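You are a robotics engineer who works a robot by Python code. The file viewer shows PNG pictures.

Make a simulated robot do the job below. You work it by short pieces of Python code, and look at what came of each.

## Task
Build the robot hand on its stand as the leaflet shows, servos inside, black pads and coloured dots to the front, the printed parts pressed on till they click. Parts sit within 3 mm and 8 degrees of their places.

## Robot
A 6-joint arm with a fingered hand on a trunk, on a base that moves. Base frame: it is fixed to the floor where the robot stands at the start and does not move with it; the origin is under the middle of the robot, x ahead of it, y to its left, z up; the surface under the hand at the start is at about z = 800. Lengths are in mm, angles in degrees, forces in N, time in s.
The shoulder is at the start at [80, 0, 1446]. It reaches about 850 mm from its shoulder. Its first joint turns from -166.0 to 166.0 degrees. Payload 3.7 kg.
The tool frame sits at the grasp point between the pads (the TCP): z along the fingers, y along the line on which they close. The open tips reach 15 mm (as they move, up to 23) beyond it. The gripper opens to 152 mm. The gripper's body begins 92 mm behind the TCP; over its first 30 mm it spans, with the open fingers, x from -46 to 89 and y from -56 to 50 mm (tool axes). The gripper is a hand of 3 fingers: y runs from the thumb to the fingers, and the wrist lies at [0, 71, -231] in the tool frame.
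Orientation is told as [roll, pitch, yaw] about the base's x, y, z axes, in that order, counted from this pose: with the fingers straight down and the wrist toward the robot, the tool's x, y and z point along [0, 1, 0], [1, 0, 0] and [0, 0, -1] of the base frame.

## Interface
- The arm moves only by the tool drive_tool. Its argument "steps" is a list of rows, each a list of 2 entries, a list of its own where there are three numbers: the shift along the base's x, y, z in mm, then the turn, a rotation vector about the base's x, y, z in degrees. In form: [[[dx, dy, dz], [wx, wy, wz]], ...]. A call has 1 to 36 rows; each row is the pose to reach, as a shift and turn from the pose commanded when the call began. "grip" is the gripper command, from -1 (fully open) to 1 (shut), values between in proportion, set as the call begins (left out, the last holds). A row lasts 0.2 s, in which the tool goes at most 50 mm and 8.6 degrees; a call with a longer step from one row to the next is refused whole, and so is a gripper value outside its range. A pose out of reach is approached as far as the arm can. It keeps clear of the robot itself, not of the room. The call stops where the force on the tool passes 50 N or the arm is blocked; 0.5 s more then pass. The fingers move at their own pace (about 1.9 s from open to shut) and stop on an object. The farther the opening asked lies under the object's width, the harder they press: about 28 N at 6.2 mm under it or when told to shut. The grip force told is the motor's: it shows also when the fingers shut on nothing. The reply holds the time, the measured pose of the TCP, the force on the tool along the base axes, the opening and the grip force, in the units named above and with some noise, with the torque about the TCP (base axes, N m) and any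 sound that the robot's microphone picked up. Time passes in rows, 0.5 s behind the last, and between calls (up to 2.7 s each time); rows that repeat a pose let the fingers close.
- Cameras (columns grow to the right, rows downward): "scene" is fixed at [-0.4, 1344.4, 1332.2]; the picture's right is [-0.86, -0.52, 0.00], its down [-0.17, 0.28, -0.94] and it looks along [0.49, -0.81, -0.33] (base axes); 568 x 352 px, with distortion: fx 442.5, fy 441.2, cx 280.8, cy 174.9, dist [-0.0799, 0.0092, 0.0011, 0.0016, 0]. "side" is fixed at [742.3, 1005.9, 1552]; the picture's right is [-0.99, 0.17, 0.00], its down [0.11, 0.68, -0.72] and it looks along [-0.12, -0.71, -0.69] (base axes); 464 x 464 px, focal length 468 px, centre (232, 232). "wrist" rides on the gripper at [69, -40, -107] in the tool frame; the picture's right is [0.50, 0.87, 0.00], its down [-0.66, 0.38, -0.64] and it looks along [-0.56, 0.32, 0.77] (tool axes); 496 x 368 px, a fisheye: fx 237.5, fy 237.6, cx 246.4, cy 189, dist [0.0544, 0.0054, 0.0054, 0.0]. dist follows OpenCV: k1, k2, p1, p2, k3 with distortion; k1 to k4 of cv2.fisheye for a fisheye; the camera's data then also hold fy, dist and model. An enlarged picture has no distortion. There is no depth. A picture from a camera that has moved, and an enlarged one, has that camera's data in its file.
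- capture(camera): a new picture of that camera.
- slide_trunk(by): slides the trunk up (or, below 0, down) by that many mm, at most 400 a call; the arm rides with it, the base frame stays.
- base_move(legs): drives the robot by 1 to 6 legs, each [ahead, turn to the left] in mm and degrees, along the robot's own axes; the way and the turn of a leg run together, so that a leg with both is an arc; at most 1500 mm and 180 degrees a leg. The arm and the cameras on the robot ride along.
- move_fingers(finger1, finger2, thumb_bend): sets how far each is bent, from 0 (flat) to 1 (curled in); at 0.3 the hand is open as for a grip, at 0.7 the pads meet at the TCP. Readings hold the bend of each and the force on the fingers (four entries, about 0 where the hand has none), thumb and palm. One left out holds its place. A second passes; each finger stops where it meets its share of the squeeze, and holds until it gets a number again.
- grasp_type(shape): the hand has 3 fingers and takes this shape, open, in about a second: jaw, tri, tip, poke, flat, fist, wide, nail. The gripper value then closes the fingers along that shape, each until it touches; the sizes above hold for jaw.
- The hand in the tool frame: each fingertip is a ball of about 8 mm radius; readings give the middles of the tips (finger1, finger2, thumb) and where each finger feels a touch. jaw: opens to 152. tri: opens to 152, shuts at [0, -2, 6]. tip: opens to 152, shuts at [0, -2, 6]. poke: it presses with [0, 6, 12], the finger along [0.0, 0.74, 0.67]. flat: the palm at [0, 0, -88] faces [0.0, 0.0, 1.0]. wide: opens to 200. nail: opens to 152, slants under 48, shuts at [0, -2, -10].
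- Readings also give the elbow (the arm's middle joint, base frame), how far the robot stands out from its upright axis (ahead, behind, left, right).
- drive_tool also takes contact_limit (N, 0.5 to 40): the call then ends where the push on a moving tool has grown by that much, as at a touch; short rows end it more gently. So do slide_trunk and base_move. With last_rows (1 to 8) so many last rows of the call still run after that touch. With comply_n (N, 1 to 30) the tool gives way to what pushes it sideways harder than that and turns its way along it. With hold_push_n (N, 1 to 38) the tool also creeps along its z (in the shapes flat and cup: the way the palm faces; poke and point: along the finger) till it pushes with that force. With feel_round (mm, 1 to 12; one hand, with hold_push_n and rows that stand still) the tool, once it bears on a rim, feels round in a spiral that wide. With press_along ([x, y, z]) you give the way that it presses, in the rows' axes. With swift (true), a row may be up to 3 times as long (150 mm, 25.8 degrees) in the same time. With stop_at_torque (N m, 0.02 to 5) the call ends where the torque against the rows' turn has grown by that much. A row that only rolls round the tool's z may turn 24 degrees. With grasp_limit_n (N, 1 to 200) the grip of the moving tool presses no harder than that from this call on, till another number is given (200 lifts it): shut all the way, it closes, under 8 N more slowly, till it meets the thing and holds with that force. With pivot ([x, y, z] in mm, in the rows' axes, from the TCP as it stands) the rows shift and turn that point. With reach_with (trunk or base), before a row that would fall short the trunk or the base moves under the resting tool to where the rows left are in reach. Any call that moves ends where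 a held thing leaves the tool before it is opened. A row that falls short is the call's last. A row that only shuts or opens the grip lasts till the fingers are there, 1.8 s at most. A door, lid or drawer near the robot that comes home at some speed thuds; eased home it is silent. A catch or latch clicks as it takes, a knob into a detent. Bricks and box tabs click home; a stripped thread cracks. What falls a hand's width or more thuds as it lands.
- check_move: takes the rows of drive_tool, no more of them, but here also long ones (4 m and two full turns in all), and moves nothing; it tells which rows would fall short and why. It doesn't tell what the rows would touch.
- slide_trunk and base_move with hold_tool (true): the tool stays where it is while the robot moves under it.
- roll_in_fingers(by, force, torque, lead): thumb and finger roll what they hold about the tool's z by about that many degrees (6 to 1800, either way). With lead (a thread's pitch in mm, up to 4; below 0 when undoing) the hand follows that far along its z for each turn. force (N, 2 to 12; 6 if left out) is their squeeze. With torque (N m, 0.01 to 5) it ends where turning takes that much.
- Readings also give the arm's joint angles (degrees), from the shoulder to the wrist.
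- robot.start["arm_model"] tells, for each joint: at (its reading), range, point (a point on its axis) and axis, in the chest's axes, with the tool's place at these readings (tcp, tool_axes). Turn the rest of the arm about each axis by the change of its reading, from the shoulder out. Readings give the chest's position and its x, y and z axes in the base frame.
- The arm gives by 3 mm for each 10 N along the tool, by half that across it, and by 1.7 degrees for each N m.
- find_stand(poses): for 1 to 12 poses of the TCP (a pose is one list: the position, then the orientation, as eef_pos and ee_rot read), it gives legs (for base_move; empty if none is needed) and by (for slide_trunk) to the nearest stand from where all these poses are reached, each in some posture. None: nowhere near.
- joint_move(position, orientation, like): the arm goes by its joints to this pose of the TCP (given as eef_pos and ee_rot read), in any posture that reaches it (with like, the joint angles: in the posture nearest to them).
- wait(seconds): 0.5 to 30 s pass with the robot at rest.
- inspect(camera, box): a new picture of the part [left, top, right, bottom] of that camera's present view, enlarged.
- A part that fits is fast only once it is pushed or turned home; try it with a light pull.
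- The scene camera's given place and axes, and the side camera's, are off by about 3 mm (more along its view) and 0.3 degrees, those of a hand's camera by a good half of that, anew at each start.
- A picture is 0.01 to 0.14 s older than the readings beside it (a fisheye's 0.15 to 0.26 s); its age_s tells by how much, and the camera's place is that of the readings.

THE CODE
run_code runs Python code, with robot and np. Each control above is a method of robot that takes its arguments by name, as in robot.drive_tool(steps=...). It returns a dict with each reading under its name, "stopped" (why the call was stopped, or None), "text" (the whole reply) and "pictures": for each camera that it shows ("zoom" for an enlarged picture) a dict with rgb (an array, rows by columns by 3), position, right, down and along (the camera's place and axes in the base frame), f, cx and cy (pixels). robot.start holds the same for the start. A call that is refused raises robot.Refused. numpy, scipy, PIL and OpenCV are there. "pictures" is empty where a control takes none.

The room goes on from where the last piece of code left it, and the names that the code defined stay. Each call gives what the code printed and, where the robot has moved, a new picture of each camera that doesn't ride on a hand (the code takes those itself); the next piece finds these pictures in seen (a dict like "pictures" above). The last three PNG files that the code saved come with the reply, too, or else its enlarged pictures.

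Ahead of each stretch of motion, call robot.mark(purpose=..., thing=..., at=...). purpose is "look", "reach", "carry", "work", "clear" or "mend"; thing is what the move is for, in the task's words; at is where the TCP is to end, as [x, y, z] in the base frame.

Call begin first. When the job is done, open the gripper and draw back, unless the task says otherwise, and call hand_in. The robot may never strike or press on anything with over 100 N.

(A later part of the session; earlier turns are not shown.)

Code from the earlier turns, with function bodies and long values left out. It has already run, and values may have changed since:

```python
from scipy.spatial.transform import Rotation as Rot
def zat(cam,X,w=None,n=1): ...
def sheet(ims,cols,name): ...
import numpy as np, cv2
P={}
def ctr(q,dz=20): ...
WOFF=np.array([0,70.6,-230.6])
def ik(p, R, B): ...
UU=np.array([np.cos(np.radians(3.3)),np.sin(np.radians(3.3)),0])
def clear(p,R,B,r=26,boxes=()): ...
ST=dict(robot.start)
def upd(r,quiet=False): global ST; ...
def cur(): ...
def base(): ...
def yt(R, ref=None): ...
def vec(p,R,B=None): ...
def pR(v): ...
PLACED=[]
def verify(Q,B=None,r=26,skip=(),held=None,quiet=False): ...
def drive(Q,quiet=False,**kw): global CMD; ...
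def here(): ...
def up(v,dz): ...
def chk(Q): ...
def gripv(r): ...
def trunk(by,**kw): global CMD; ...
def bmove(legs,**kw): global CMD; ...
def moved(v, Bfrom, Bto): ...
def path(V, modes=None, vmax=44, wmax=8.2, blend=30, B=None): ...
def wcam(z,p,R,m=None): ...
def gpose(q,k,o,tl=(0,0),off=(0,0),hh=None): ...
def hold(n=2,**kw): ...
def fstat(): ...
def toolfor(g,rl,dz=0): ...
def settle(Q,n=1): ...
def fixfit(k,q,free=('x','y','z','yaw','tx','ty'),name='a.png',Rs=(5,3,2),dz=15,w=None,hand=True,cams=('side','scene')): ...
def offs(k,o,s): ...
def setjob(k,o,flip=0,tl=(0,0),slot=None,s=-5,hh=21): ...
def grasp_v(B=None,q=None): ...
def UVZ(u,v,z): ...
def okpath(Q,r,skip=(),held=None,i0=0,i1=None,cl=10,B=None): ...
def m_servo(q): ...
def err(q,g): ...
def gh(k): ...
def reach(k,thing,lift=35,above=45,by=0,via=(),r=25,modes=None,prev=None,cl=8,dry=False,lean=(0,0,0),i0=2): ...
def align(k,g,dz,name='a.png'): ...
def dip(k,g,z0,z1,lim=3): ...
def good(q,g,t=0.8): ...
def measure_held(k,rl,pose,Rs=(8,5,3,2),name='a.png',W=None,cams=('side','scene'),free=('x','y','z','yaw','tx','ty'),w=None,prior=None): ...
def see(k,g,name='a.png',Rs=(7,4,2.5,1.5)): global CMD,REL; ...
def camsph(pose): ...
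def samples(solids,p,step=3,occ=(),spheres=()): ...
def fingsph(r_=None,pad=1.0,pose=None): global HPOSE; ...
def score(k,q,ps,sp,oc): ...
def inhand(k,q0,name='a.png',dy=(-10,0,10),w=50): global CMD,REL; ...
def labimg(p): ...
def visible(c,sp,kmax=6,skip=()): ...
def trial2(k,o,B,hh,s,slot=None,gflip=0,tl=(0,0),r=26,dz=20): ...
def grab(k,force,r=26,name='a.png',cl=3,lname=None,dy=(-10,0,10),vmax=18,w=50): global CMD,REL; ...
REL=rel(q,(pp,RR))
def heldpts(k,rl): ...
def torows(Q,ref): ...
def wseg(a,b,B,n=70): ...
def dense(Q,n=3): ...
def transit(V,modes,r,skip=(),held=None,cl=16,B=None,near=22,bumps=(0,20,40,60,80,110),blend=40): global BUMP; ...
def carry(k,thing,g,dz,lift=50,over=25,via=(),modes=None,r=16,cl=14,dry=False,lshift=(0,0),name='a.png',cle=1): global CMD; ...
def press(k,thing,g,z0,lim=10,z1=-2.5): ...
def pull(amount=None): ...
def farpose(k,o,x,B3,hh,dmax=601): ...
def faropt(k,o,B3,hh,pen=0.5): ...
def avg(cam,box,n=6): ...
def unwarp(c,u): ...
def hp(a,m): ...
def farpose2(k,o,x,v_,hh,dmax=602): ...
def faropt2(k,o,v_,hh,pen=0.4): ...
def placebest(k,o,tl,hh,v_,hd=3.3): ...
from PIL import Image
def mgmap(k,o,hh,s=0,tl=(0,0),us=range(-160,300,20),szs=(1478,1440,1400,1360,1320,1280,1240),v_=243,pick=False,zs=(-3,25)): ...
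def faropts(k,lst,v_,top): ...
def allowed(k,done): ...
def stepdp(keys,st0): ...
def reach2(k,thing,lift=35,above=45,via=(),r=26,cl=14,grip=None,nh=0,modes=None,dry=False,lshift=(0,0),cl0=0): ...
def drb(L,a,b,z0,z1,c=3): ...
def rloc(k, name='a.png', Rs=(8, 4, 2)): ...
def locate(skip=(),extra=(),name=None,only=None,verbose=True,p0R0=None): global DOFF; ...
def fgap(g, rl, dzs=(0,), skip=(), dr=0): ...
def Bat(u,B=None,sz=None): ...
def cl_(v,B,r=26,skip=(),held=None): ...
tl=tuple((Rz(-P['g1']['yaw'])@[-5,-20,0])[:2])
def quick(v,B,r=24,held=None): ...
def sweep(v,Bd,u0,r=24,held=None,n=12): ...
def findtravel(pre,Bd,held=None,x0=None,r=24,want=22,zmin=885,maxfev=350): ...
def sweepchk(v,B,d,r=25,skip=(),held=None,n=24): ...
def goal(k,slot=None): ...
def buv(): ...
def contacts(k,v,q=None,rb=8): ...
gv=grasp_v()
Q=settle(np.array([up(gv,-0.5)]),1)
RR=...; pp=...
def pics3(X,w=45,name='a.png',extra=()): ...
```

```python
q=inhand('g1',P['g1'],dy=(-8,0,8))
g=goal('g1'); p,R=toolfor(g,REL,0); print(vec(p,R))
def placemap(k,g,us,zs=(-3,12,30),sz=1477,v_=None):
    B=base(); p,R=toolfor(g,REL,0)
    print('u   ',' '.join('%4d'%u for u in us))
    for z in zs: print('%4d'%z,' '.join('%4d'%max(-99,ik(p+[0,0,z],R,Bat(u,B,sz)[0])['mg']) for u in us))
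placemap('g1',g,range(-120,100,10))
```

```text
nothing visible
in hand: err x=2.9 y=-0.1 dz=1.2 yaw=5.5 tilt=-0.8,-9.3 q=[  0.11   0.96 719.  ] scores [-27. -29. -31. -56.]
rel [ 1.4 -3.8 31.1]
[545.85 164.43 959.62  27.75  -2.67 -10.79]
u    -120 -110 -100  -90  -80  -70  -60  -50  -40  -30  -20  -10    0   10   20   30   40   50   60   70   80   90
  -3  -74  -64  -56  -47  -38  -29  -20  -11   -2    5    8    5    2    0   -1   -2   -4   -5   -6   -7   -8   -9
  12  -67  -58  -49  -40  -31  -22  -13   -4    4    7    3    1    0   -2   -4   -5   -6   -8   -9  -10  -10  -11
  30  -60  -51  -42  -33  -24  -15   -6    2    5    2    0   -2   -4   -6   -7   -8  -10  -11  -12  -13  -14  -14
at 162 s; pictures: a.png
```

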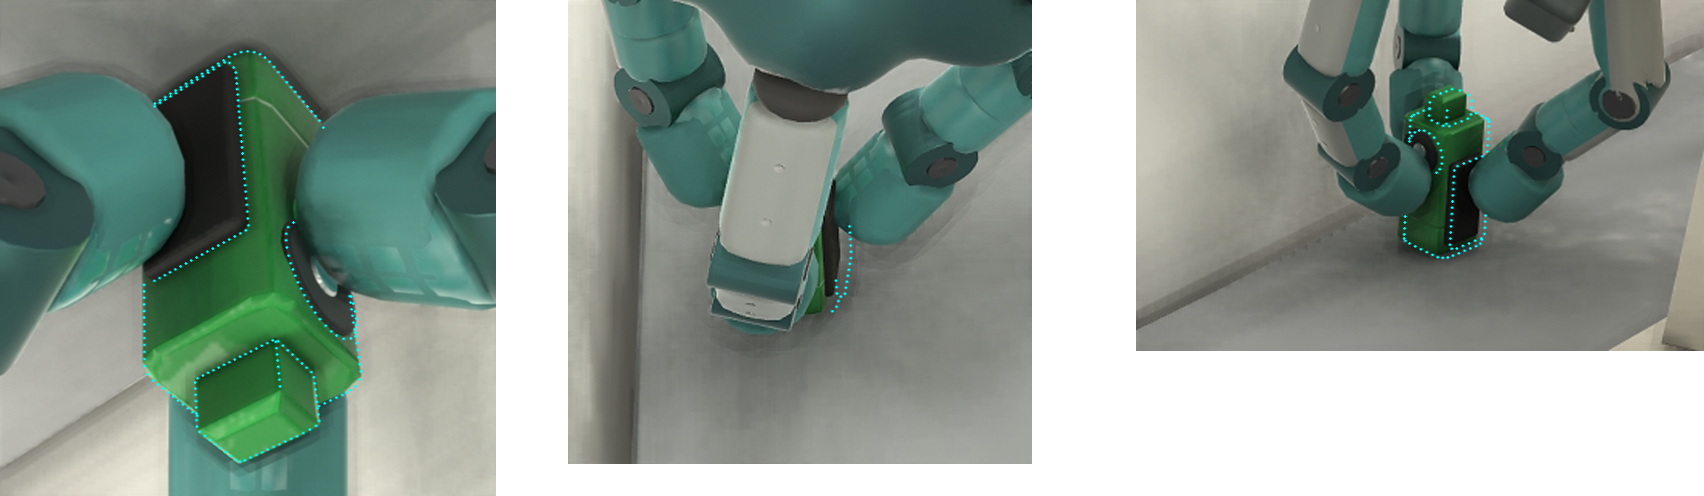

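```python
print(ST['trunk travel left (down, up)'])
upl=ST['trunk travel left (down, up)'][1]
H=heldpts('g1',REL); B=base(); B2=(*B[:3],B[3]+upl); h1=up(here(),upl)
Tout=np.array([888,524,918,24,-5,-21.])
Q=path([h1,up(h1,50),Tout],blend=30,vmax=36,B=B2); m,w=verify(dense(np.vstack([h1,Q])),B2,18,('g1',),H)
d=-(np.array(B[:2])@UU[:2]+28); sweepchk(Tout,B2,d,18,('g1',),H)
if m>2 and min(b[0] for b in w.values())>=11:
    robot.mark(purpose='carry',thing='green base link',at=toolfor(g,REL)[0].round().tolist())
    r=trunk(upl-0.5); fstat(); h1=here()
    Q=path([h1,up(h1,50),Tout],blend=30,vmax=36)
    if okpath(Q,18,('g1',),H,cl=10):
        r=drive(Q); fstat()
Image.new('RGB',(8,8)).save('a.png')
```

```text
[-816.0, 24.0]
28 rows; joint margin (2.5, 0, [-8.0, 40.0, 24.0, -13.0, -86.0, -1.0]) max dj 7 near: {'wall': (14, 0), 'leaf': (19, 16)}
sweep {'leaf': 36, 'wall': 51, 'h_b1': 45, 'h_b3': 59}
t=163.2 pos=[939.7, 321.6, 856.2] rot=[-11.7, -16.7, 22.0] F=[-0.4, -0.4, -0.5] T=[-0.02, 0.0, -0.02] w=18.4 gf=4.9 stop=None {'touch': [[6.4, 3.7, 5.7], [-12.1, 5.1, 4.6], [-2.5, -12.5, 6.8]]}
tips [[12.4, 6.8, 5.3], [-15.8, 8.3, 5.5], [-0.2, -17.4, 5.9]] r [14.1 17.8 17.4] ff [3.3, 5.5, 0.0, 0.0, 4.7, 0.1] bend [0.68, 0.65, 0.65] {'touch': [[6.4, 3.7, 5.7], [-12.1, 5.1, 4.6], [-2.5, -12.5, 6.8]]}
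9 rows; joint margin (7.0, 3, [-18.0, 32.0, 53.0, -11.0, -108.0, 3.0]) max dj 13 near: {'wall': (12, 0), 'leaf': (21, 4), 'h_wall': (29, 0)}
t=165.5 pos=[886.4, 524.9, 918.7] rot=[-13.9, -17.2, 26.1] F=[0.5, 0.2, -0.6] T=[0.0, 0.02, 0.0] w=18.4 gf=4.8 stop=None {'touch': [[6.3, 4.1, 5.6], [-11.8, 5.6, 5.3], [-2.0, -12.5, 7.6]], "joints allow a turn about the tool's z of": [160.0, -190.0]}
tips [[12.4, 6.8, 5.3], [-15.8, 8.3, 5.5], [-0.2, -17.4, 5.9]] r [14.1 17.8 17.4] ff [2.9, 5.1, 0.1, 0.1, 4.8, 0.1] bend [0.68, 0.64, 0.64] {'touch': [[6.3, 4.1, 5.6], [-11.8, 5.6, 5.3], [-2.0, -12.5, 7.6]]}
at 165 s; pictures: scene, side, a.png
```

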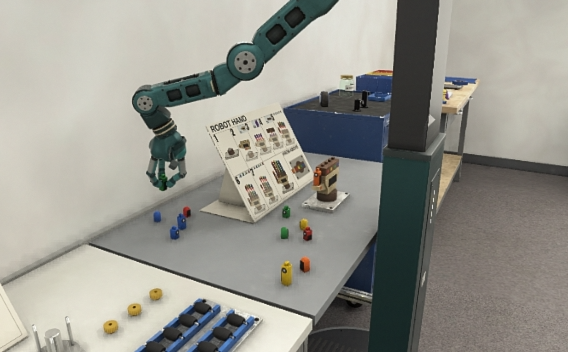

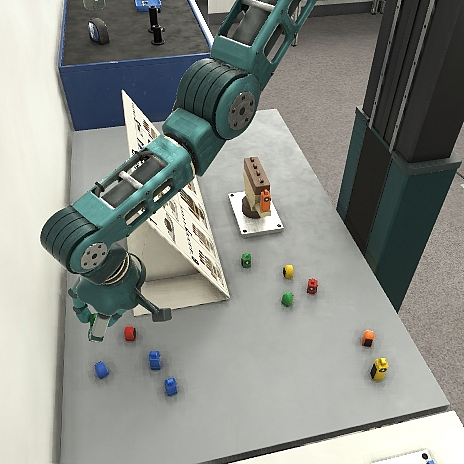

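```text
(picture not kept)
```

```python
q=see('g1',g); print(vec(*toolfor(g,REL,0))); placemap('g1',g,range(-70,40,10),sz=1478)
print(robot.start['arm_model'] if 0 else [ (j['range']) for j in robot.start['arm_model']['joints']] if 'joints' in robot.start['arm_model'] else robot.start['arm_model'].keys())
```

```text
locate d [ 0.99  0.24 -1.22 -0.07 -0.09 -0.11] true [887.4 525.1 917.5] b3:0.08 r3:0.06
err x=347.3 y=359.5 dz=-40.7 yaw=-3.9 tilt=-2.7,-11.3 q=[  0.2    0.85 804.  ] | slip [-0.2  0.2 -0.4] | arm off [-0.6  1.1 -0.5]
[545.97 164.16 959.17  27.78  -2.   -10.28]
u     -70  -60  -50  -40  -30  -20  -10    0   10   20   30
  -3  -31  -23  -14   -5    3    8    5    3    1    0   -2
  12  -25  -16   -7    1    8    4    1    0   -2   -3   -5
  30  -17   -8    0    6    3    0   -2   -4   -5   -7   -8
dict_keys(['at', 'range', 'point', 'axis', 'slides', 'tcp', 'tool_axes'])
at 165 s; pictures: a.png
```

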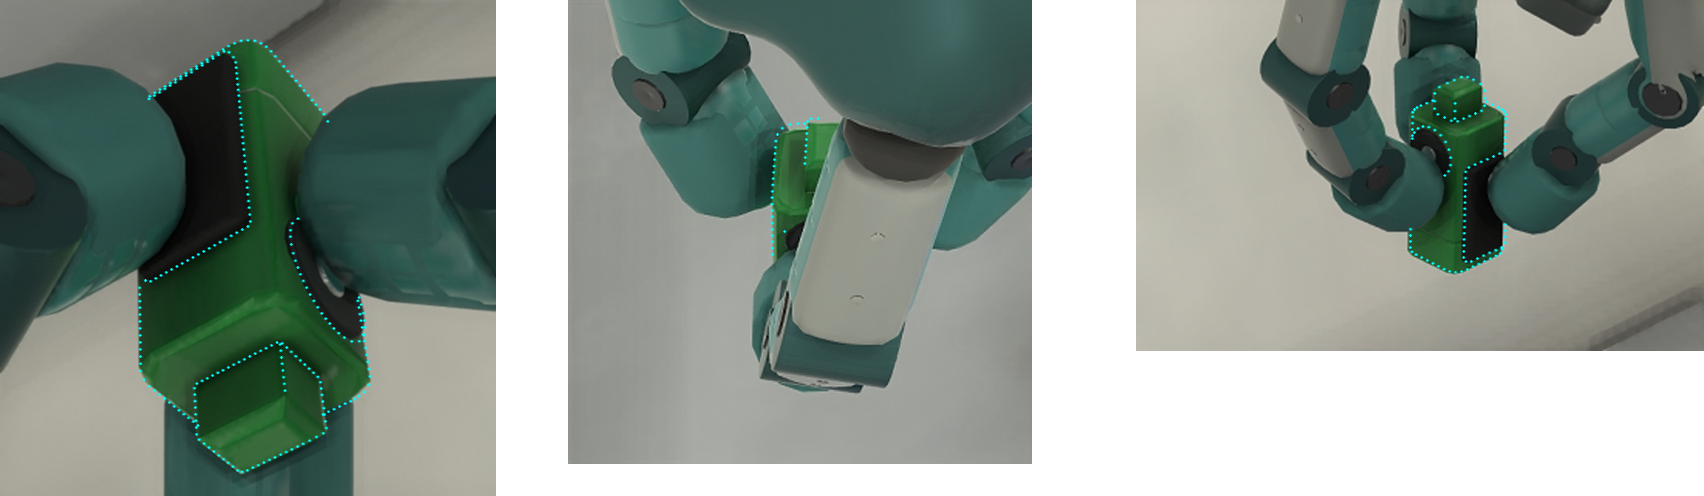

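```python
H=heldpts('g1',REL)
if sweepchk(here(),base(),-445,18,('g1',),H)>25:
    r=bmove([[-430,0]]); print(buv()); fstat()
    carry('g1','green base link',g,12,lift=0,over=22,modes='WL',dry=True,cle=0)
    tv=vec(*toolfor(g,REL,0)); print([round(ik(*pR(up(tv,z)),base())['mg']) for z in (-3,0,12,30)])
Image.new('RGB',(8,8)).save('a.png')
```

```text
sweep {'leaf': 37, 'wall': 52, 'h_b1': 45, 'h_b3': 59}
t=168.7 pos=[452.9, 497.8, 916.8] rot=[-13.7, -17.2, 25.7] F=[0.0, -0.2, 0.4] T=[0.02, 0.03, 0.01] w=18.4 gf=4.5 stop=None {'touch': [[6.1, 4.2, 6.5], [-12.0, 4.7, 5.1], [-2.4, -13.1, 7.2]]}
base [ -47.8  244.6    3.4 1477.4] uv [-34. 247.]
u -33.6 v 246.9 hd 3.4 sz 1477.4
tips [[11.8, 7.4, 5.3], [-15.8, 8.3, 5.5], [-0.2, -17.4, 5.9]] r [13.9 17.8 17.4] ff [2.9, 5.0, 0.0, 0.0, 4.5, 0.1] bend [0.68, 0.65, 0.64] {'touch': [[6.1, 4.2, 6.5], [-12.0, 4.7, 5.1], [-2.4, -13.1, 7.2]]}
bump 20 rows 11 margin 4 clear (21, 'h_bar') max lean 27
13 rows; joint margin (3.6, 8, [7.0, 45.0, 45.0, -22.0, -111.0, -32.0]) max dj 9 near: {'h_bar': (4, 12), 'bar': (19, 12), 'h_o1': (28, 6)}
target [545.97 164.16 971.17  27.78  -2.   -10.28]
not driven
[0, 1, 7, 4]
at 169 s; pictures: scene, side, a.png
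```

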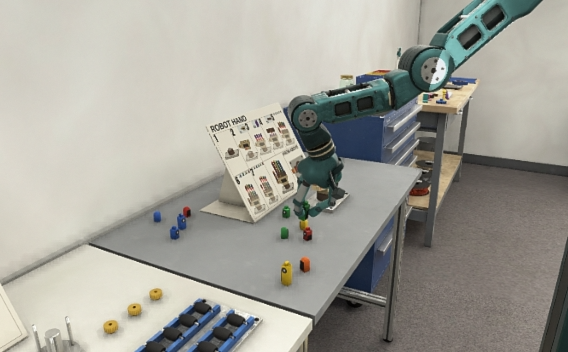

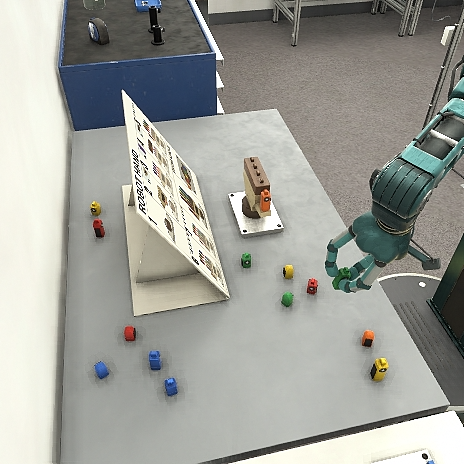

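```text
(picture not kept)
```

```python
h0=here(); t=chk(np.array([up(tv,30),up(tv,12),tv,up(tv,-3),up(tv,-6)])); print(t)
if t.startswith('every'):
    q=carry('g1','green base link',g,12,lift=0,over=22,modes='WL',cle=0)
```

```text
would fall short: row 1 (row 1: joint 5 at its end (1 is at the shoulder); short by 222.0 mm and 8.0 degrees; another posture of the arm reaches the last pose; with reach_with the robot looks for a place from which the rows are in reach)
at 169 s; pictures: scene, side
```

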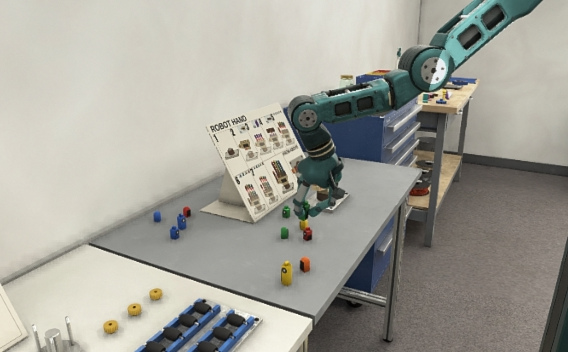

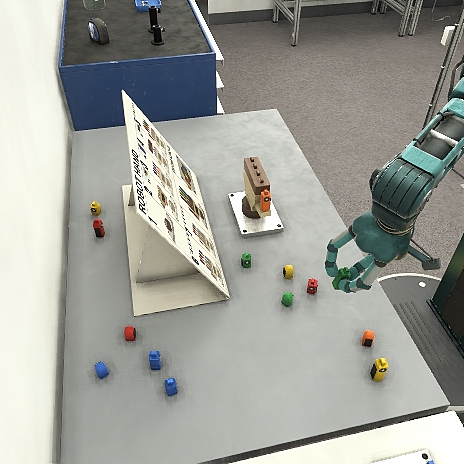

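```python
Q,ok=transit([h0,up(tv,34),up(tv,12)],'WL',16,('g1',),H,14); print(Q.round())
t=chk(np.vstack([Q,[tv,up(tv,-3),up(tv,-6)]])); print(t)
if t.startswith('every'):
    q=carry('g1','green base link',g,12,lift=0,over=22,modes='WL',cle=0)
```

```text
bump 20 rows 11 margin 4 clear (21, 'h_bar') max lean 27
[[459. 477. 925.  24.  -5. -21.]
 [482. 443. 941.  24.  -3. -22.]
 [509. 413. 955.  24.  -1. -25.]
 [531. 378. 968.  24.  -1. -27.]
 [548. 340. 978.  25.  -1. -27.]
 [560. 299. 985.  26.  -1. -26.]
 [565. 256. 989.  26.  -2. -24.]
 [563. 213. 990.  27.  -2. -19.]
 [552. 178. 991.  28.  -2. -13.]
 [546. 164. 980.  28.  -2. -10.]
 [546. 164. 971.  28.  -2. -10.]]
every row is in reach
bump 20 rows 11 margin 4 clear (21, 'h_bar') max lean 27
13 rows; joint margin (3.6, 8, [7.0, 45.0, 45.0, -22.0, -111.0, -32.0]) max dj 9 near: {'h_bar': (4, 12), 'bar': (19, 12), 'h_o1': (28, 6)}
target [545.97 164.16 971.17  27.78  -2.   -10.28]
t=171.8 pos=[546.1, 162.2, 974.2] rot=[-6.8, -8.5, 28.4] F=[-0.4, 0.1, -0.2] T=[0.01, -0.01, 0.02] w=18.9 gf=4.9 stop=None {'mean force': [0.41, 0.08, -0.2], 'touch': [[5.4, 4.3, 6.0], [-12.3, 5.4, 5.0], [-2.5, -11.6, 7.2]], "joints allow a turn about the tool's z of": [60.0, -130.0]}
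tips [[11.8, 7.4, 5.3], [-15.8, 8.3, 5.5], [-0.2, -17.4, 5.9]] r [13.9 17.8 17.4] ff [3.0, 5.6, 0.1, 0.0, 4.9, 0.1] bend [0.68, 0.65, 0.64] {'touch': [[5.4, 4.3, 6.0], [-12.3, 5.4, 5.0], [-2.5, -11.6, 7.2]]}
locate d [-1.48  0.45 -0.42  0.2  -0.07  0.14] true [544.6 162.6 973.8] bar:0.19 o1:0.09 palm:0.04 stand:0.21 g2:0.22
err x=-0.3 y=-1.0 dz=14.4 yaw=0.9 tilt=1.1,-1.8 q=[  0.21   0.92 808.  ] | slip [0.  0.8 0.4] | arm off [-1.3 -1.5  2.6]
at 172 s; pictures: scene, side, a.png
```

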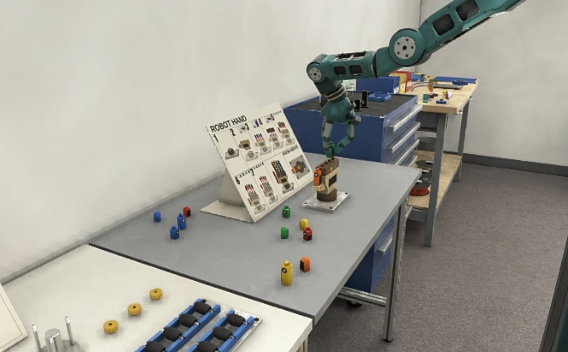

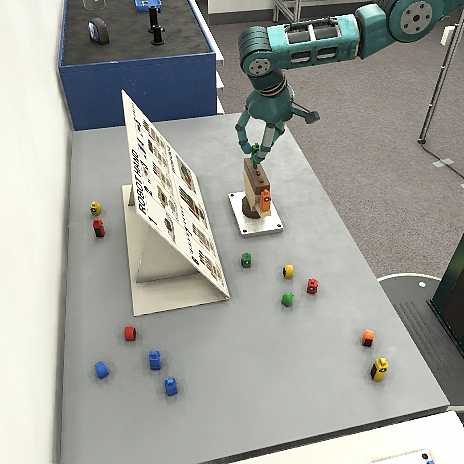

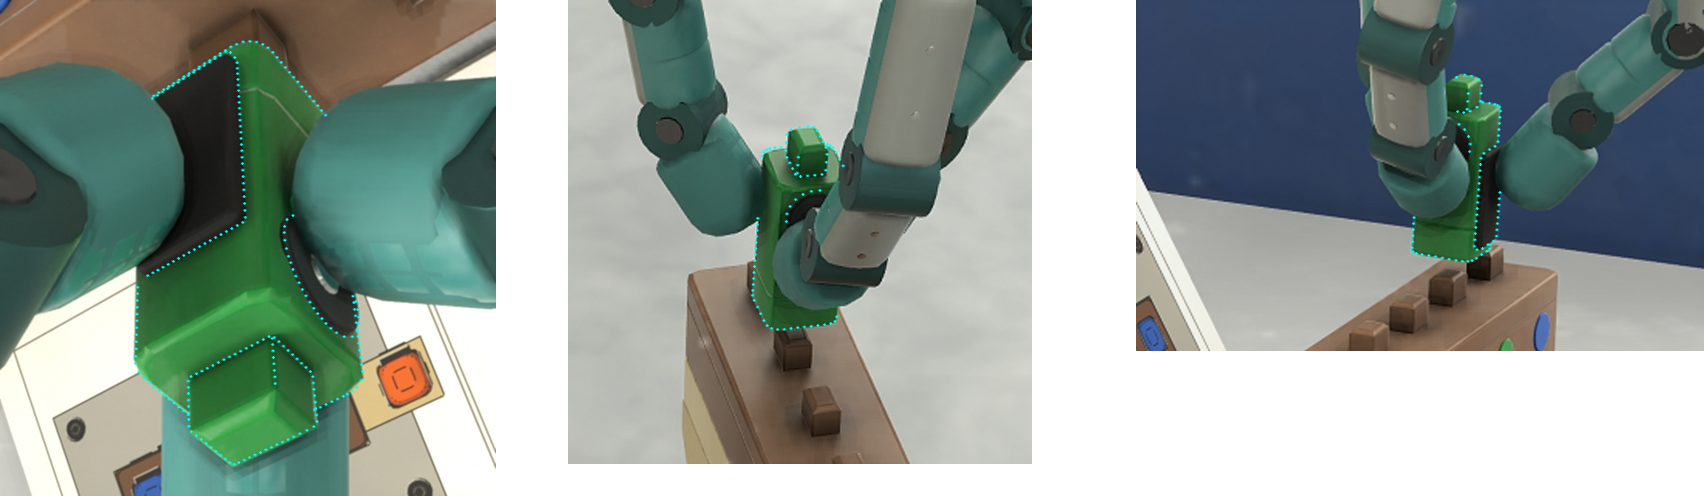

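```python
q=align('g1',g,10.5); print(buv())
```

```text
locate d [-0.41 -1.27 -0.98  0.2  -0.23  0.13] true [544.9 164.2 969.9] bar:0.17 o1:0.09 palm:0.05 stand:0.34 g2:0.21
err x=-0.7 y=-0.5 dz=10.4 yaw=0.2 tilt=-1.0,-1.1 q=[  0.24   0.88 804.  ] | slip [-0.5  0.3  0.2] | arm off [-1.1 -0.1 -0. ]
u -33.8 v 246.0 hd 3.4 sz 1476.3
at 173 s; pictures: scene, side, a.png
```

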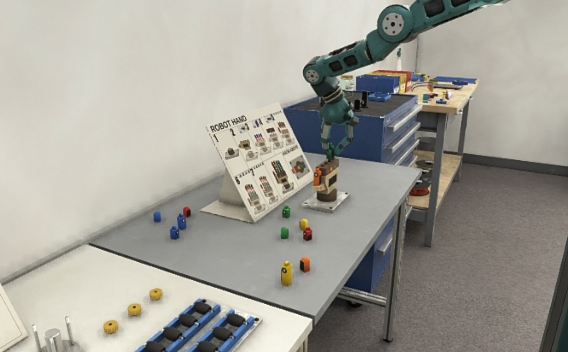

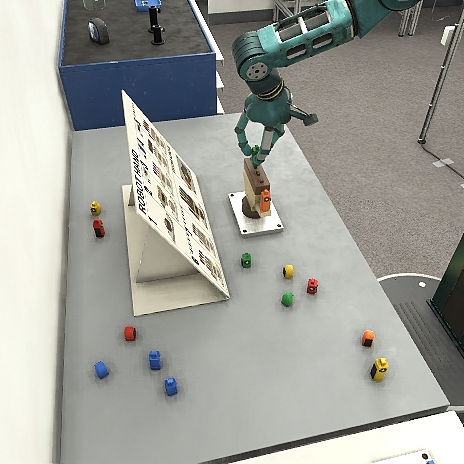

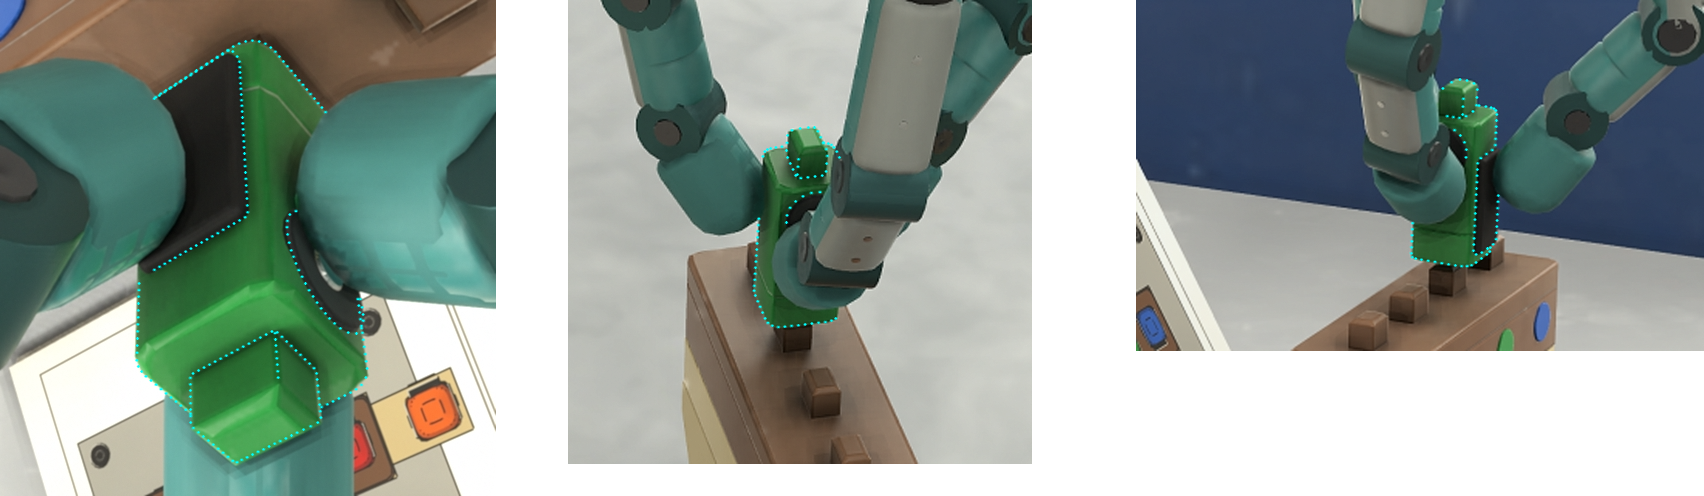

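```python
r=press('g1','green base link',g,10,lim=9,z1=-3)
q=see('g1',g); print(buv())
```

```text
would fall short: row 2, 3, 4, 5, 6, 7, 8 (row 2: the arm is stretched; short by 4.0 mm and 1.0 degrees; the last pose is in reach with the trunk moved by -50.0 mm; with reach_with the robot looks for a place from which the rows are in reach)
locate d [-0.41 -1.28 -0.96  0.2  -0.22  0.13] true [544.9 164.2 969.9] bar:0.17 o1:0.08 palm:0.04 stand:0.35 g2:0.23
err x=-0.7 y=-0.5 dz=10.4 yaw=0.2 tilt=-1.0,-1.1 q=[  0.22   0.9  815.  ] | slip [ 0. -0.  0.] | arm off [ 0. -0.  0.]
u -33.8 v 246.0 hd 3.4 sz 1476.3
at 173 s; pictures: scene, side, a.png
```

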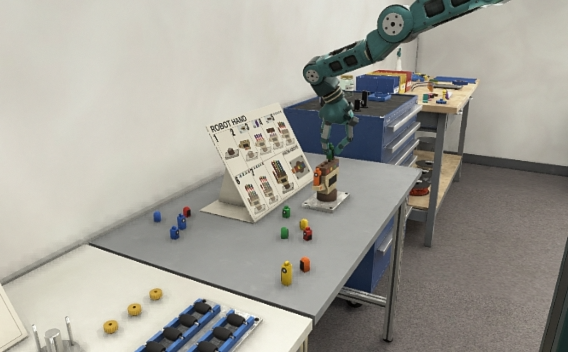

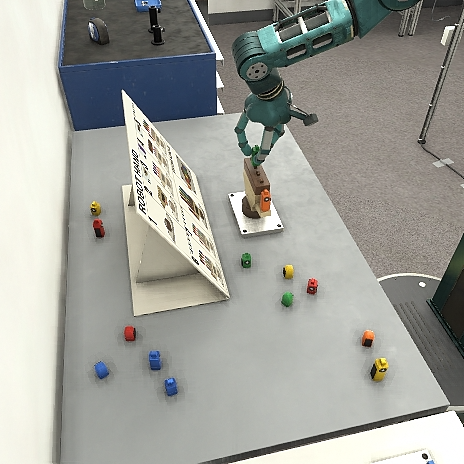

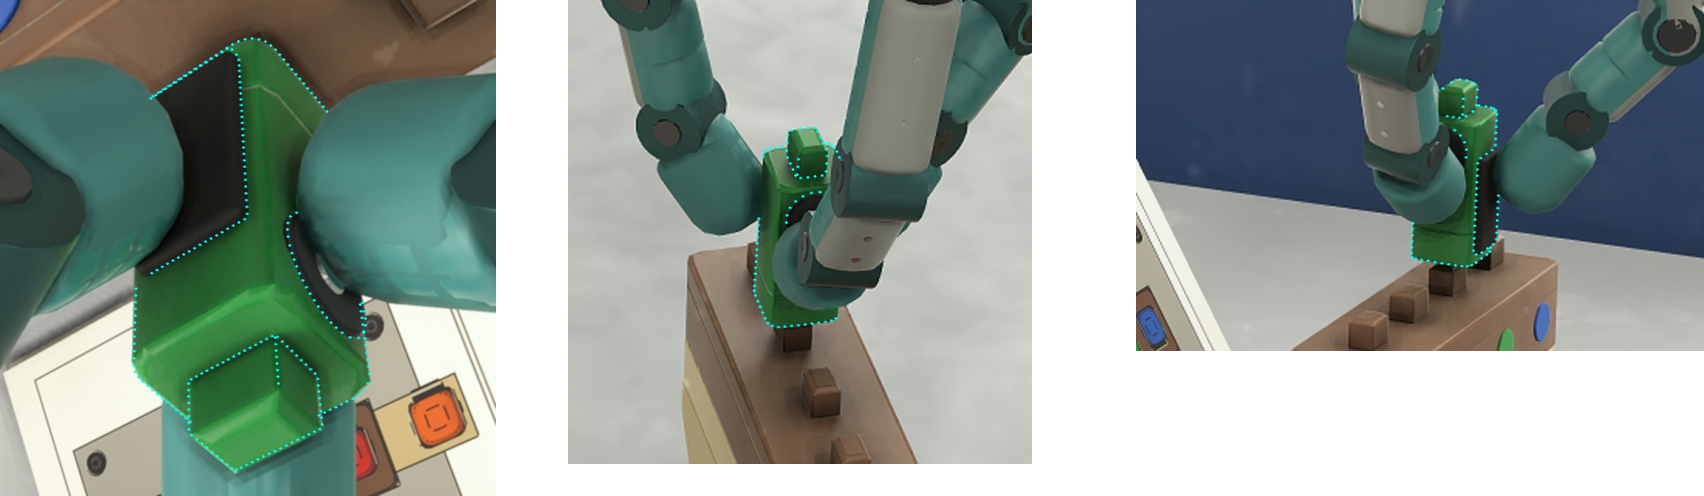

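```python
robot.mark(purpose='work',thing='green base link',at=toolfor(g,REL)[0].round().tolist())
r=trunk(-13,contact_limit=8); print(r.get('heard'),r['stopped']); fstat()
q=see('g1',g); print(buv())
```

```text
t=174.8 pos=[546.5, 164.0, 959.8] rot=[-7.0, -6.3, 27.6] F=[0.3, 0.6, 3.5] T=[0.01, 0.06, 0.02] w=18.6 gf=6.6 stop=None {'touch': [[6.1, 4.5, 6.3], [-12.2, 5.7, 5.6], [-1.5, -12.2, 7.4]], 'heard': 'snap'}
snap None
tips [[11.0, 6.2, 4.8], [-15.8, 8.3, 5.5], [-0.1, -16.5, 6.2]] r [12.6 17.8 16.5] ff [5.0, 7.5, 0.0, 0.0, 6.8, 0.0] bend [0.68, 0.65, 0.65] {'touch': [[6.1, 4.5, 6.3], [-12.2, 5.7, 5.6], [-1.5, -12.2, 7.4]]}
locate d [-0.72  0.25 -0.99  0.11 -0.11  0.14] true [545.8 164.2 958.8] bar:0.22 o1:0.08 palm:0.03 stand:0.39 g2:0.23
err x=-0.2 y=0.0 dz=0.3 yaw=0.1 tilt=0.4,0.1 q=[  0.22   0.93 683.  ] | slip [ 0.6 -0.1 -1.1] | arm off 
u -34.3 v 246.2 hd 3.4 sz 1465.0
at 175 s; pictures: scene, side, a.png
```

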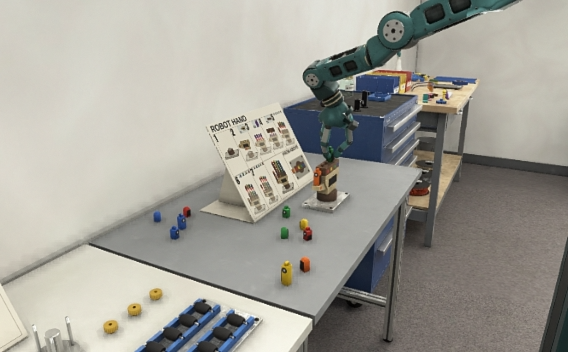

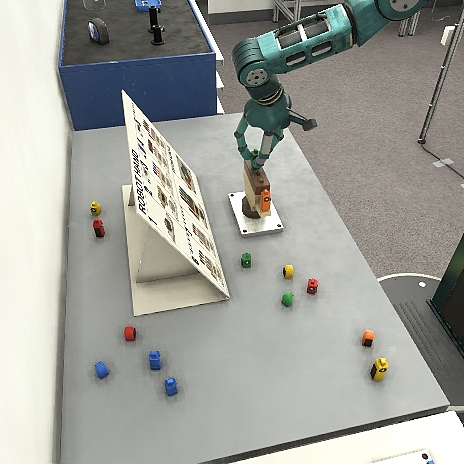

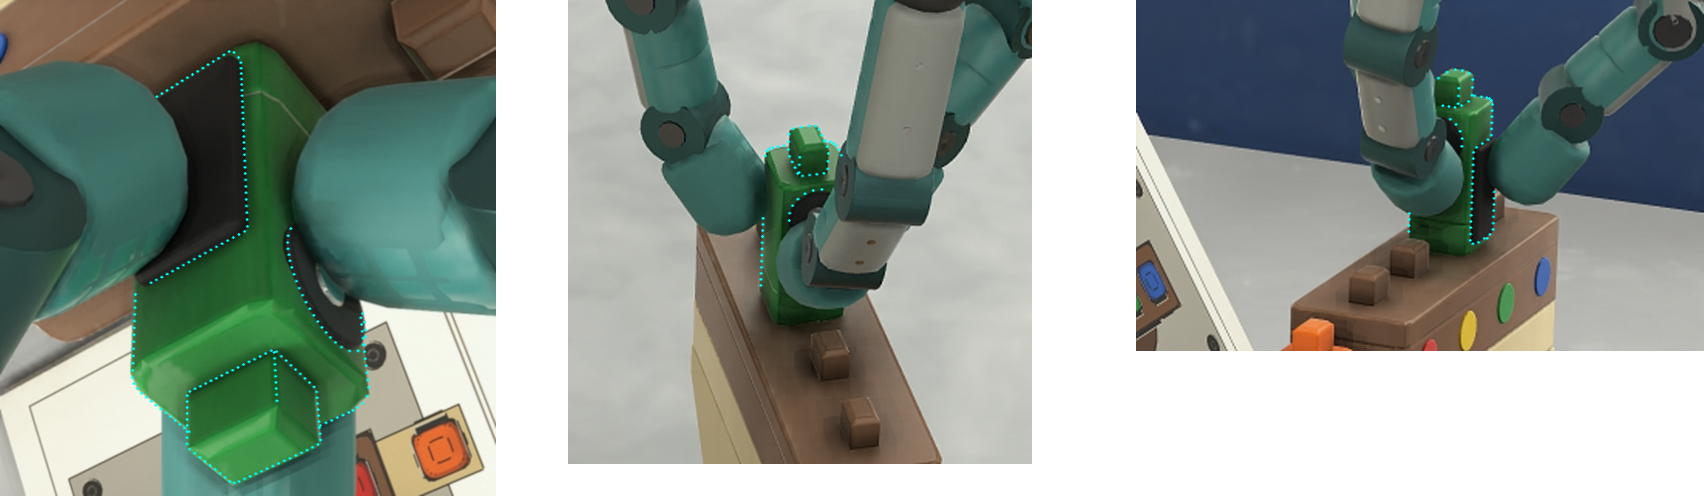

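```python
r=pull(4.5)
P['g1'].update(goal('g1'),tx=0,ty=0); PLACED.append('g1')
def mg2(k,o,hh,s=2.5,tl=(0,0),us=range(-40,420,20),szs=(1477,1440,1400,1360,1320,1280,1240)):
    B=base(); print('      ',' '.join('%5d'%u for u in us))
    for sz in szs:
        row=[]
        for u in us:
            Bi=Bat(u,B,sz)[0]; o_=[]
            for q,zs in ((P[k],(-3,45)),(goal(k),(-3,30))):
                p,R=gpose(q,k,o,tl,offs(k,o,s),hh); m=min(ik(p+[0,0,z],R,Bi)['mg'] for z in zs); c=clear(p,R,Bi,26)[1]; o_.append('  ' if m<0 else ' x' if min(c.values())<12 else '%2d'%m)
            row.append('|'.join(o_))
        print(sz,' ',' '.join(row))
mg2('y1',-30,37); mg2('b1',-90,28)
Image.new('RGB',(8,8)).save('a.png')
```

```text
pull: cmd +4.5 moved 0.3 F [1.2, 0.5, -2.9] mean [0.69, -0.44, -2.86] heard None
         -40   -20     0    20    40    60    80   100   120   140   160   180   200   220   240   260   280   300   320   340   360   380   400
1477     |16   |15   |14   |13   |13   |12   |11   |10  2|10 12| 9 22| 8 26| 7 26| 6 27| 5 28| x 29| x 31| x 32|   34|   35|   37| x 39| x 41| 0
1440     |14   |13   |12   |12   |11   |10  4| 9 15| 9 19| 8 19| 7 19| 6 19| 6 20| 5 21| 4 22| 3 23| x 24|   26|   27|   29|   31|   33|   35|  
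1400     |12   |11   |10   |10  2| 9 15| 8 14| 7 13| 7 13| 6 12| 5 13| 4 13| 4 14| 3 14| 2 15|   16|   18|   19|   21|   22|   24|   26|   27|  
1360     |10   | 9   | 9  9| 8 10| 7  8| 6  7| 5  7| 4  6| 4  6| 3  6| 2  7| 1  7| 0  8|    9|   10|   11|   13|   14|   16|   17|   19|   20|  
1320     | 9   | 8  7| 7  5| 6  3| 5  2| 4  2| 3  1| 2  1| 0  1|    1|    1|    2|    2|    3|    4|    5|    6|    8|    9|   10|   12|   13|  
1280     | 7  4| 6  1| 5  0| 4   | 2   |     |     |     |     |     |     |     |     |     |     |     |    0|    1|    2|    4|    5|    6|  
1240    2| 6   | 5   | 2   |     |     |     |     |     |     |     |     |     |     |     |     |     |     |     |     |     |     |     |  
         -40   -20     0    20    40    60    80   100   120   140   160   180   200   220   240   260   280   300   320   340   360   380   400
1477     |11   |25   |22   |20   |18   |17   |16   |15   |14   |13   |13   |13   |13   |13   |14   |15   |16   |15   | x  0| x 12| x 23| x 33| x
1440     |22   |19   |17   |15   |13   |11   |10   | 9   | 8   | 7   | 7   | 7   | 7   | 7   | 7   | 8   | 9  0| 8 13| 5 25| x 37| x 44|   42|  
1400     |16   |13   |11   | 9   | 7   | 6   | 4   | 3   | 2   | 1   | 1   | 0   | 0   | 0   | 0   | 0 11| 1 24| 2 38|   42|   39|   37|   35|  
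1360     |11   | 8   | 6   | 4   | 2   | 0   |     |     |     |     |     |     |     |    4|   18|   33|   40|   37|   35|   32|   30|   28|  
1320     | 6   | 4   | 1   |     |     |     |     |     |     |     |     |     |    7|   22|   36|   36|   33|   30|   28|   25|   23|   21|  
1280     | 2   |     |     |     |     |     |     |     |     |     |     |    7|   23|   33|   33|   30|   27|   24|   21|   19|   17|   15|  
1240     |     |     |     |     |     |     |     |     |     |     |    3|   20|   31|   30|   27|   24|   21|   18|   15|   13|   11|    8|
at 176 s; pictures: scene, side, a.png
```

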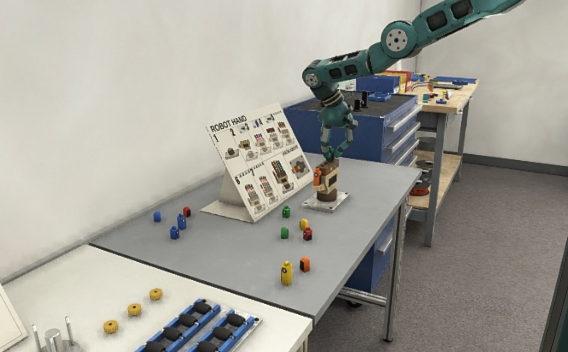

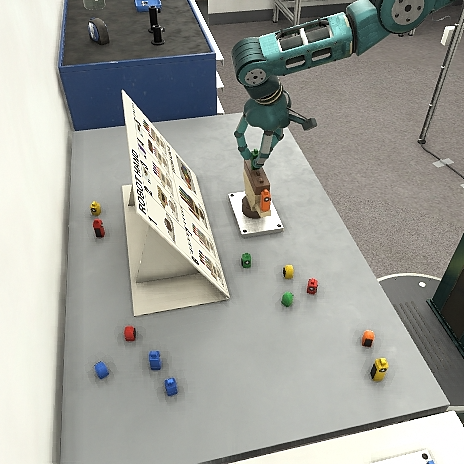

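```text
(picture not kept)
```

```python
def autolean(v,B=None,want=6):
    # lean the hand away from the robot about the TCP until the wrist bend has the wanted margin
    B=B or base(); p,R=pR(v)
    for lam in range(0,45):
        k=ik(p,R,B); az=np.radians(B[2]-k['j'][0]); R2=Rot.from_rotvec(np.radians(lam)*np.array([np.sin(az),-np.cos(az),0])).as_matrix()@R
        if ik(p,R2,B)['j'][4]>-115+want: break
    y,t=yt(R2,v[3]); return np.r_[p,y,t]
def goto(target,u=None,lift=42,r=25,cl=14,via=(),held=None,skip=(),modes=None,cl0=1,lshift=(0,0),dry=True,sz=None):
    # arm path that ends where a straight base drive to u brings the tool to target
    B=base(); h0=here(); d=0; T=np.array(target,float)
    if u is not None: Bd,d=Bat(u,B); T=moved(T,Bd,B)
    V=[h0]+([autolean(h0+np.r_[lshift[0],lshift[1],lift,0,0,0])] if lift else [])+[np.array(v,float) for v in via]+[T]
    Q,ok=transit(V,modes or ('L' if lift else '')+'W'*(len(via)+1),r,skip,held,cl)
    ok=okpath(Q,r,skip,held,i0=1 if lift else 0,cl=cl0) and ok
    if u is not None: ok=sweepchk(T,B,d*1.03,r,skip,held)>=cl-2 and ok
    print('ok',ok,'drive',round(d),'end',T.round()); return Q,d,ok
setjob('y1',-30,0,(0,0),None,s=2.5,hh=37.5); gv=grasp_v(Bat(165)[0]); print(gv)
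Q,d,ok=goto(up(gv,48),165); print(Q.round()[::2])
Image.new('RGB',(8,8)).save('a.png')
```

```text
[420.99 633.72 843.61 -33.79   0.    -0.  ]
bump 80 rows 22 margin 2 clear (20, 'g1') max lean 56
21 rows; joint margin (2.1, 0, [7.0, 36.0, 65.0, -24.0, -113.0, -33.0]) max dj 13 near: {'g1': (3, 1), 'bar': (25, 0)}
sweep {'y1': 24, 'o3': 53}
ok True drive 198 end [223. 622. 892. -34.   0.   0.]
[[ 546.  164.  970.   27.   -4.  -13.]
 [ 546.  164.  995.   27.   -5.  -29.]
 [ 558.  200. 1027.   21.   -5.  -43.]
 [ 565.  276. 1060.   12.   -2.  -53.]
 [ 549.  358. 1072.    2.    4.  -55.]
 [ 513.  433. 1062.   -5.    9.  -52.]
 [ 461.  494. 1034.  -11.   12.  -43.]
 [ 398.  536.  998.  -16.   12.  -31.]
 [ 327.  560.  960.  -21.    7.  -17.]
 [ 258.  578.  925.  -27.    1.   -5.]
 [ 227.  616.  896.  -33.   -0.   -0.]]
at 176 s; pictures: scene, side, a.png
```

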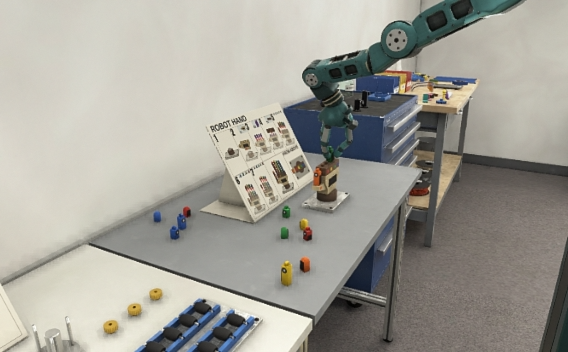

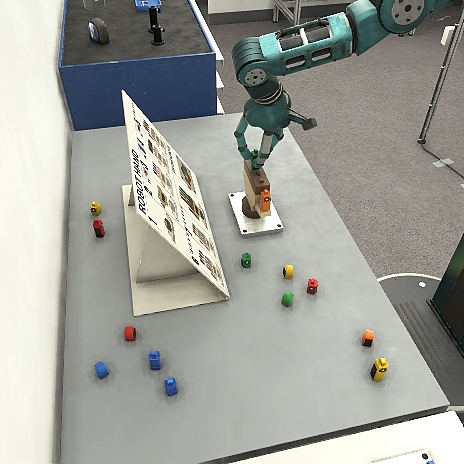

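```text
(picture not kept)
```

```python
Q,d,ok=goto(up(gv,48),165,lift=16,lshift=(-4,55),r=38,modes='LJ',cl=8); print(Q.round())
verify(dense(np.vstack([here(),Q[:4]]),5),None,38)
Image.new('RGB',(8,8)).save('a.png')
```

```text
bump 0 rows 18 margin 3 clear (8, 'bar') max lean 38
17 rows; joint margin (2.5, 0, [5.0, 34.0, 64.0, -22.0, -112.0, -30.0]) max dj 12 near: {'bar': (8, 2), 'g1': (11, 0), 'o1': (16, 2)}
sweep {'y1': 25, 'o3': 48}
ok True drive 198 end [223. 622. 892. -34.   0.   0.]
[[545. 174. 966.  27.  -3. -13.]
 [544. 192. 971.  27.  -3. -21.]
 [543. 212. 976.  26.  -3. -30.]
 [546. 252. 975.  23.  -1. -36.]
 [546. 295. 969.  19.   1. -37.]
 [541. 337. 962.  14.   2. -38.]
 [530. 379. 954.   9.   3. -38.]
 [514. 418. 946.   3.   4. -37.]
 [492. 455. 938.  -2.   5. -35.]
 [466. 488. 929.  -8.   5. -32.]
 [436. 518. 920. -13.   5. -28.]
 [403. 545. 912. -17.   5. -24.]
 [366. 568. 905. -21.   4. -19.]
 [328. 588. 899. -25.   3. -14.]
 [288. 604. 895. -29.   2.  -9.]
 [253. 615. 892. -32.   1.  -4.]
 [232. 620. 892. -33.   0.  -1.]
 [223. 622. 892. -34.   0.   0.]]
21 rows; joint margin (2.5, 9, [5.0, 36.0, 61.0, -22.0, -113.0, -31.0]) max dj 5 near: {'bar': (8, 19), 'g1': (11, 9), 'o1': (16, 20)}
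at 176 s; pictures: scene, side, a.png
```

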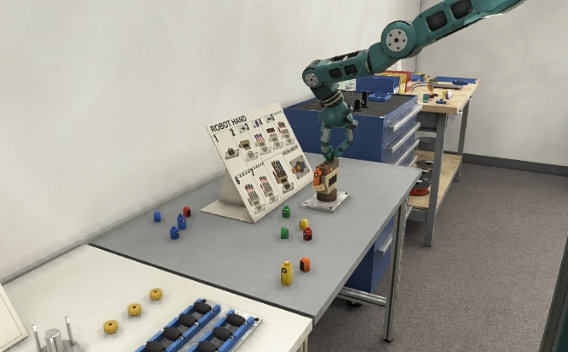

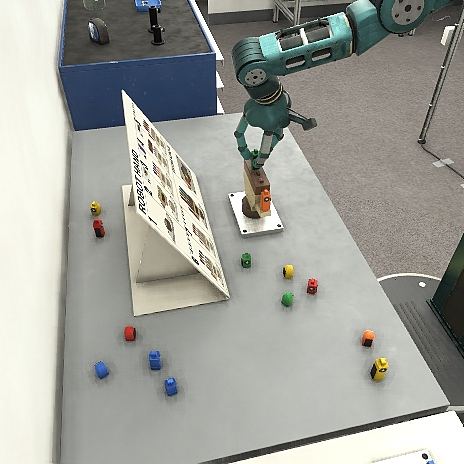

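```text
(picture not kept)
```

```python
_autolean=autolean
def autolean(v,B=None,want=2.5):
    B=B or base(); p,R=pR(v); W=p+R@WOFF; k=ik(p,R,B); az=np.radians(B[2]-k['j'][0])
    for lam in range(0,45):
        R2=Rot.from_rotvec(np.radians(lam)*np.array([np.sin(az),-np.cos(az),0])).as_matrix()@R; p2=W-R2@WOFF
        if ik(p2,R2,B)['j'][4]>-115+want: break
    y,t=yt(R2,v[3]); return np.r_[p2,y,t]
robot.mark(purpose='clear',thing='green base link',at=up(here(),12)[:3].round().tolist()); hold(1,grip=gripv(38),quiet=True); fstat()
r=trunk(ST['trunk travel left (down, up)'][1]-0.5); print(buv())
Q,d,ok=goto(up(gv,48),165,lift=8,lshift=(0,55),r=38,modes='LJ',cl=10); print(Q.round())
verify(dense(np.vstack([here(),Q[:4]]),5),None,38)
Image.new('RGB',(8,8)).save('a.png')
```

```text
tips [[33.2, 19.0, 6.3], [-32.3, 19.0, 5.9], [0.0, -38.1, 6.0]] r [38.3 37.5 38.1] ff [0.0, 0.0, 0.0, 0.0, 0.0, 0.0] bend [0.55, 0.54, 0.54] {}
t=178.7 pos=[545.2, 166.1, 974.7] rot=[-6.8, -6.0, 27.6] F=[-0.5, -0.4, 0.9] T=[0.01, 0.04, -0.01] w=59.2 gf=0.0 stop=None {}
u -33.6 v 246.2 hd 3.4 sz 1478.0
bump 0 rows 17 margin 4 clear (13, 'g1') max lean 22
16 rows; joint margin (6.0, 0, [1.0, 50.0, 31.0, -19.0, -109.0, -22.0]) max dj 9 near: {'o1': (20, 1), 'bar': (26, 0)}
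sweep {'y1': 25, 'o3': 48}
ok True drive 199 end [223. 622. 892. -34.   0.   0.]
[[545. 189. 978.  27.  -3.  -8.]
 [547. 231. 978.  26.  -3. -10.]
 [551. 272. 968.  23.  -3. -13.]
 [550. 313. 958.  19.  -2. -17.]
 [543. 354. 949.  14.  -2. -19.]
 [531. 394. 940.   9.  -1. -21.]
 [514. 431. 931.   4.  -1. -22.]
 [492. 466. 923.  -1.  -0. -22.]
 [465. 498. 916.  -6.   0. -21.]
 [434. 527. 909. -11.   0. -19.]
 [400. 552. 904. -16.   0. -17.]
 [364. 573. 899. -21.   1. -14.]
 [326. 591. 895. -25.   1. -11.]
 [286. 606. 892. -29.   0.  -7.]
 [252. 616. 891. -32.   0.  -3.]
 [231. 620. 891. -33.   0.  -1.]
 [223. 622. 892. -34.   0.   0.]]
21 rows; joint margin (1.7, 0, [7.0, 54.0, 22.0, -22.0, -103.0, -29.0]) max dj 2 near: {'g1': (12, 2), 'o1': (18, 16), 'bar': (20, 13)}
at 179 s; pictures: scene, side, a.png
```

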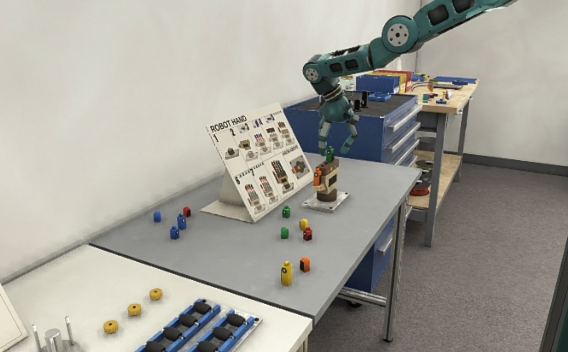

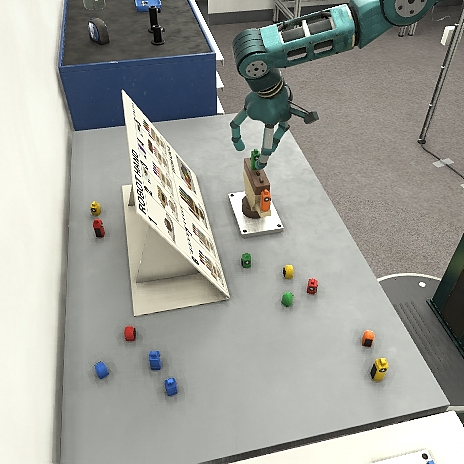

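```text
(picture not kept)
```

```python
robot.mark(purpose='reach',thing='yellow base link',at=gv[:3].round().tolist())
r=drive(Q)
if not r['stopped']:
    r=bmove([[round(d*0.985),0]]); print(buv())
    pp,RR,L=locate(name='b.png')
    q=fixfit('g1',P['g1'],name='a.png',w=60,dz=22); print(err(q,goal('g1')))
```

```text
t=182.5 pos=[223.2, 620.3, 892.1] rot=[-0.3, 0.0, -34.0] F=[-0.3, 0.0, -0.8] T=[-0.01, -0.01, -0.02] w=59.4 gf=0.0 stop=None {"joints allow a turn about the tool's z of": [70.0, -270.0]}
t=184.2 pos=[414.9, 631.5, 892.7] rot=[-0.1, -0.1, -34.0] F=[0.3, 0.8, 0.5] T=[-0.02, 0.0, -0.01] w=59.4 gf=0.1 stop=None {}
base [ 142.9  250.4    3.1 1478.1] uv [157. 242.]
u 157.1 v 241.8 hd 3.1 sz 1478.1
locate d [ 2.9   2.41 -1.05 -0.24  0.13  0.06] true [417.8 633.9 891.6] y1:0.07 o3:0.11 g3:0.07 r2:0.06 y3:0.11
err x=-0.1 y=-0.1 dz=0.2 yaw=0.3 tilt=-0.4,0.0 q=[  0.24   0.92 407.  ]
at 184 s; pictures: scene, side, b.png, a.png
```

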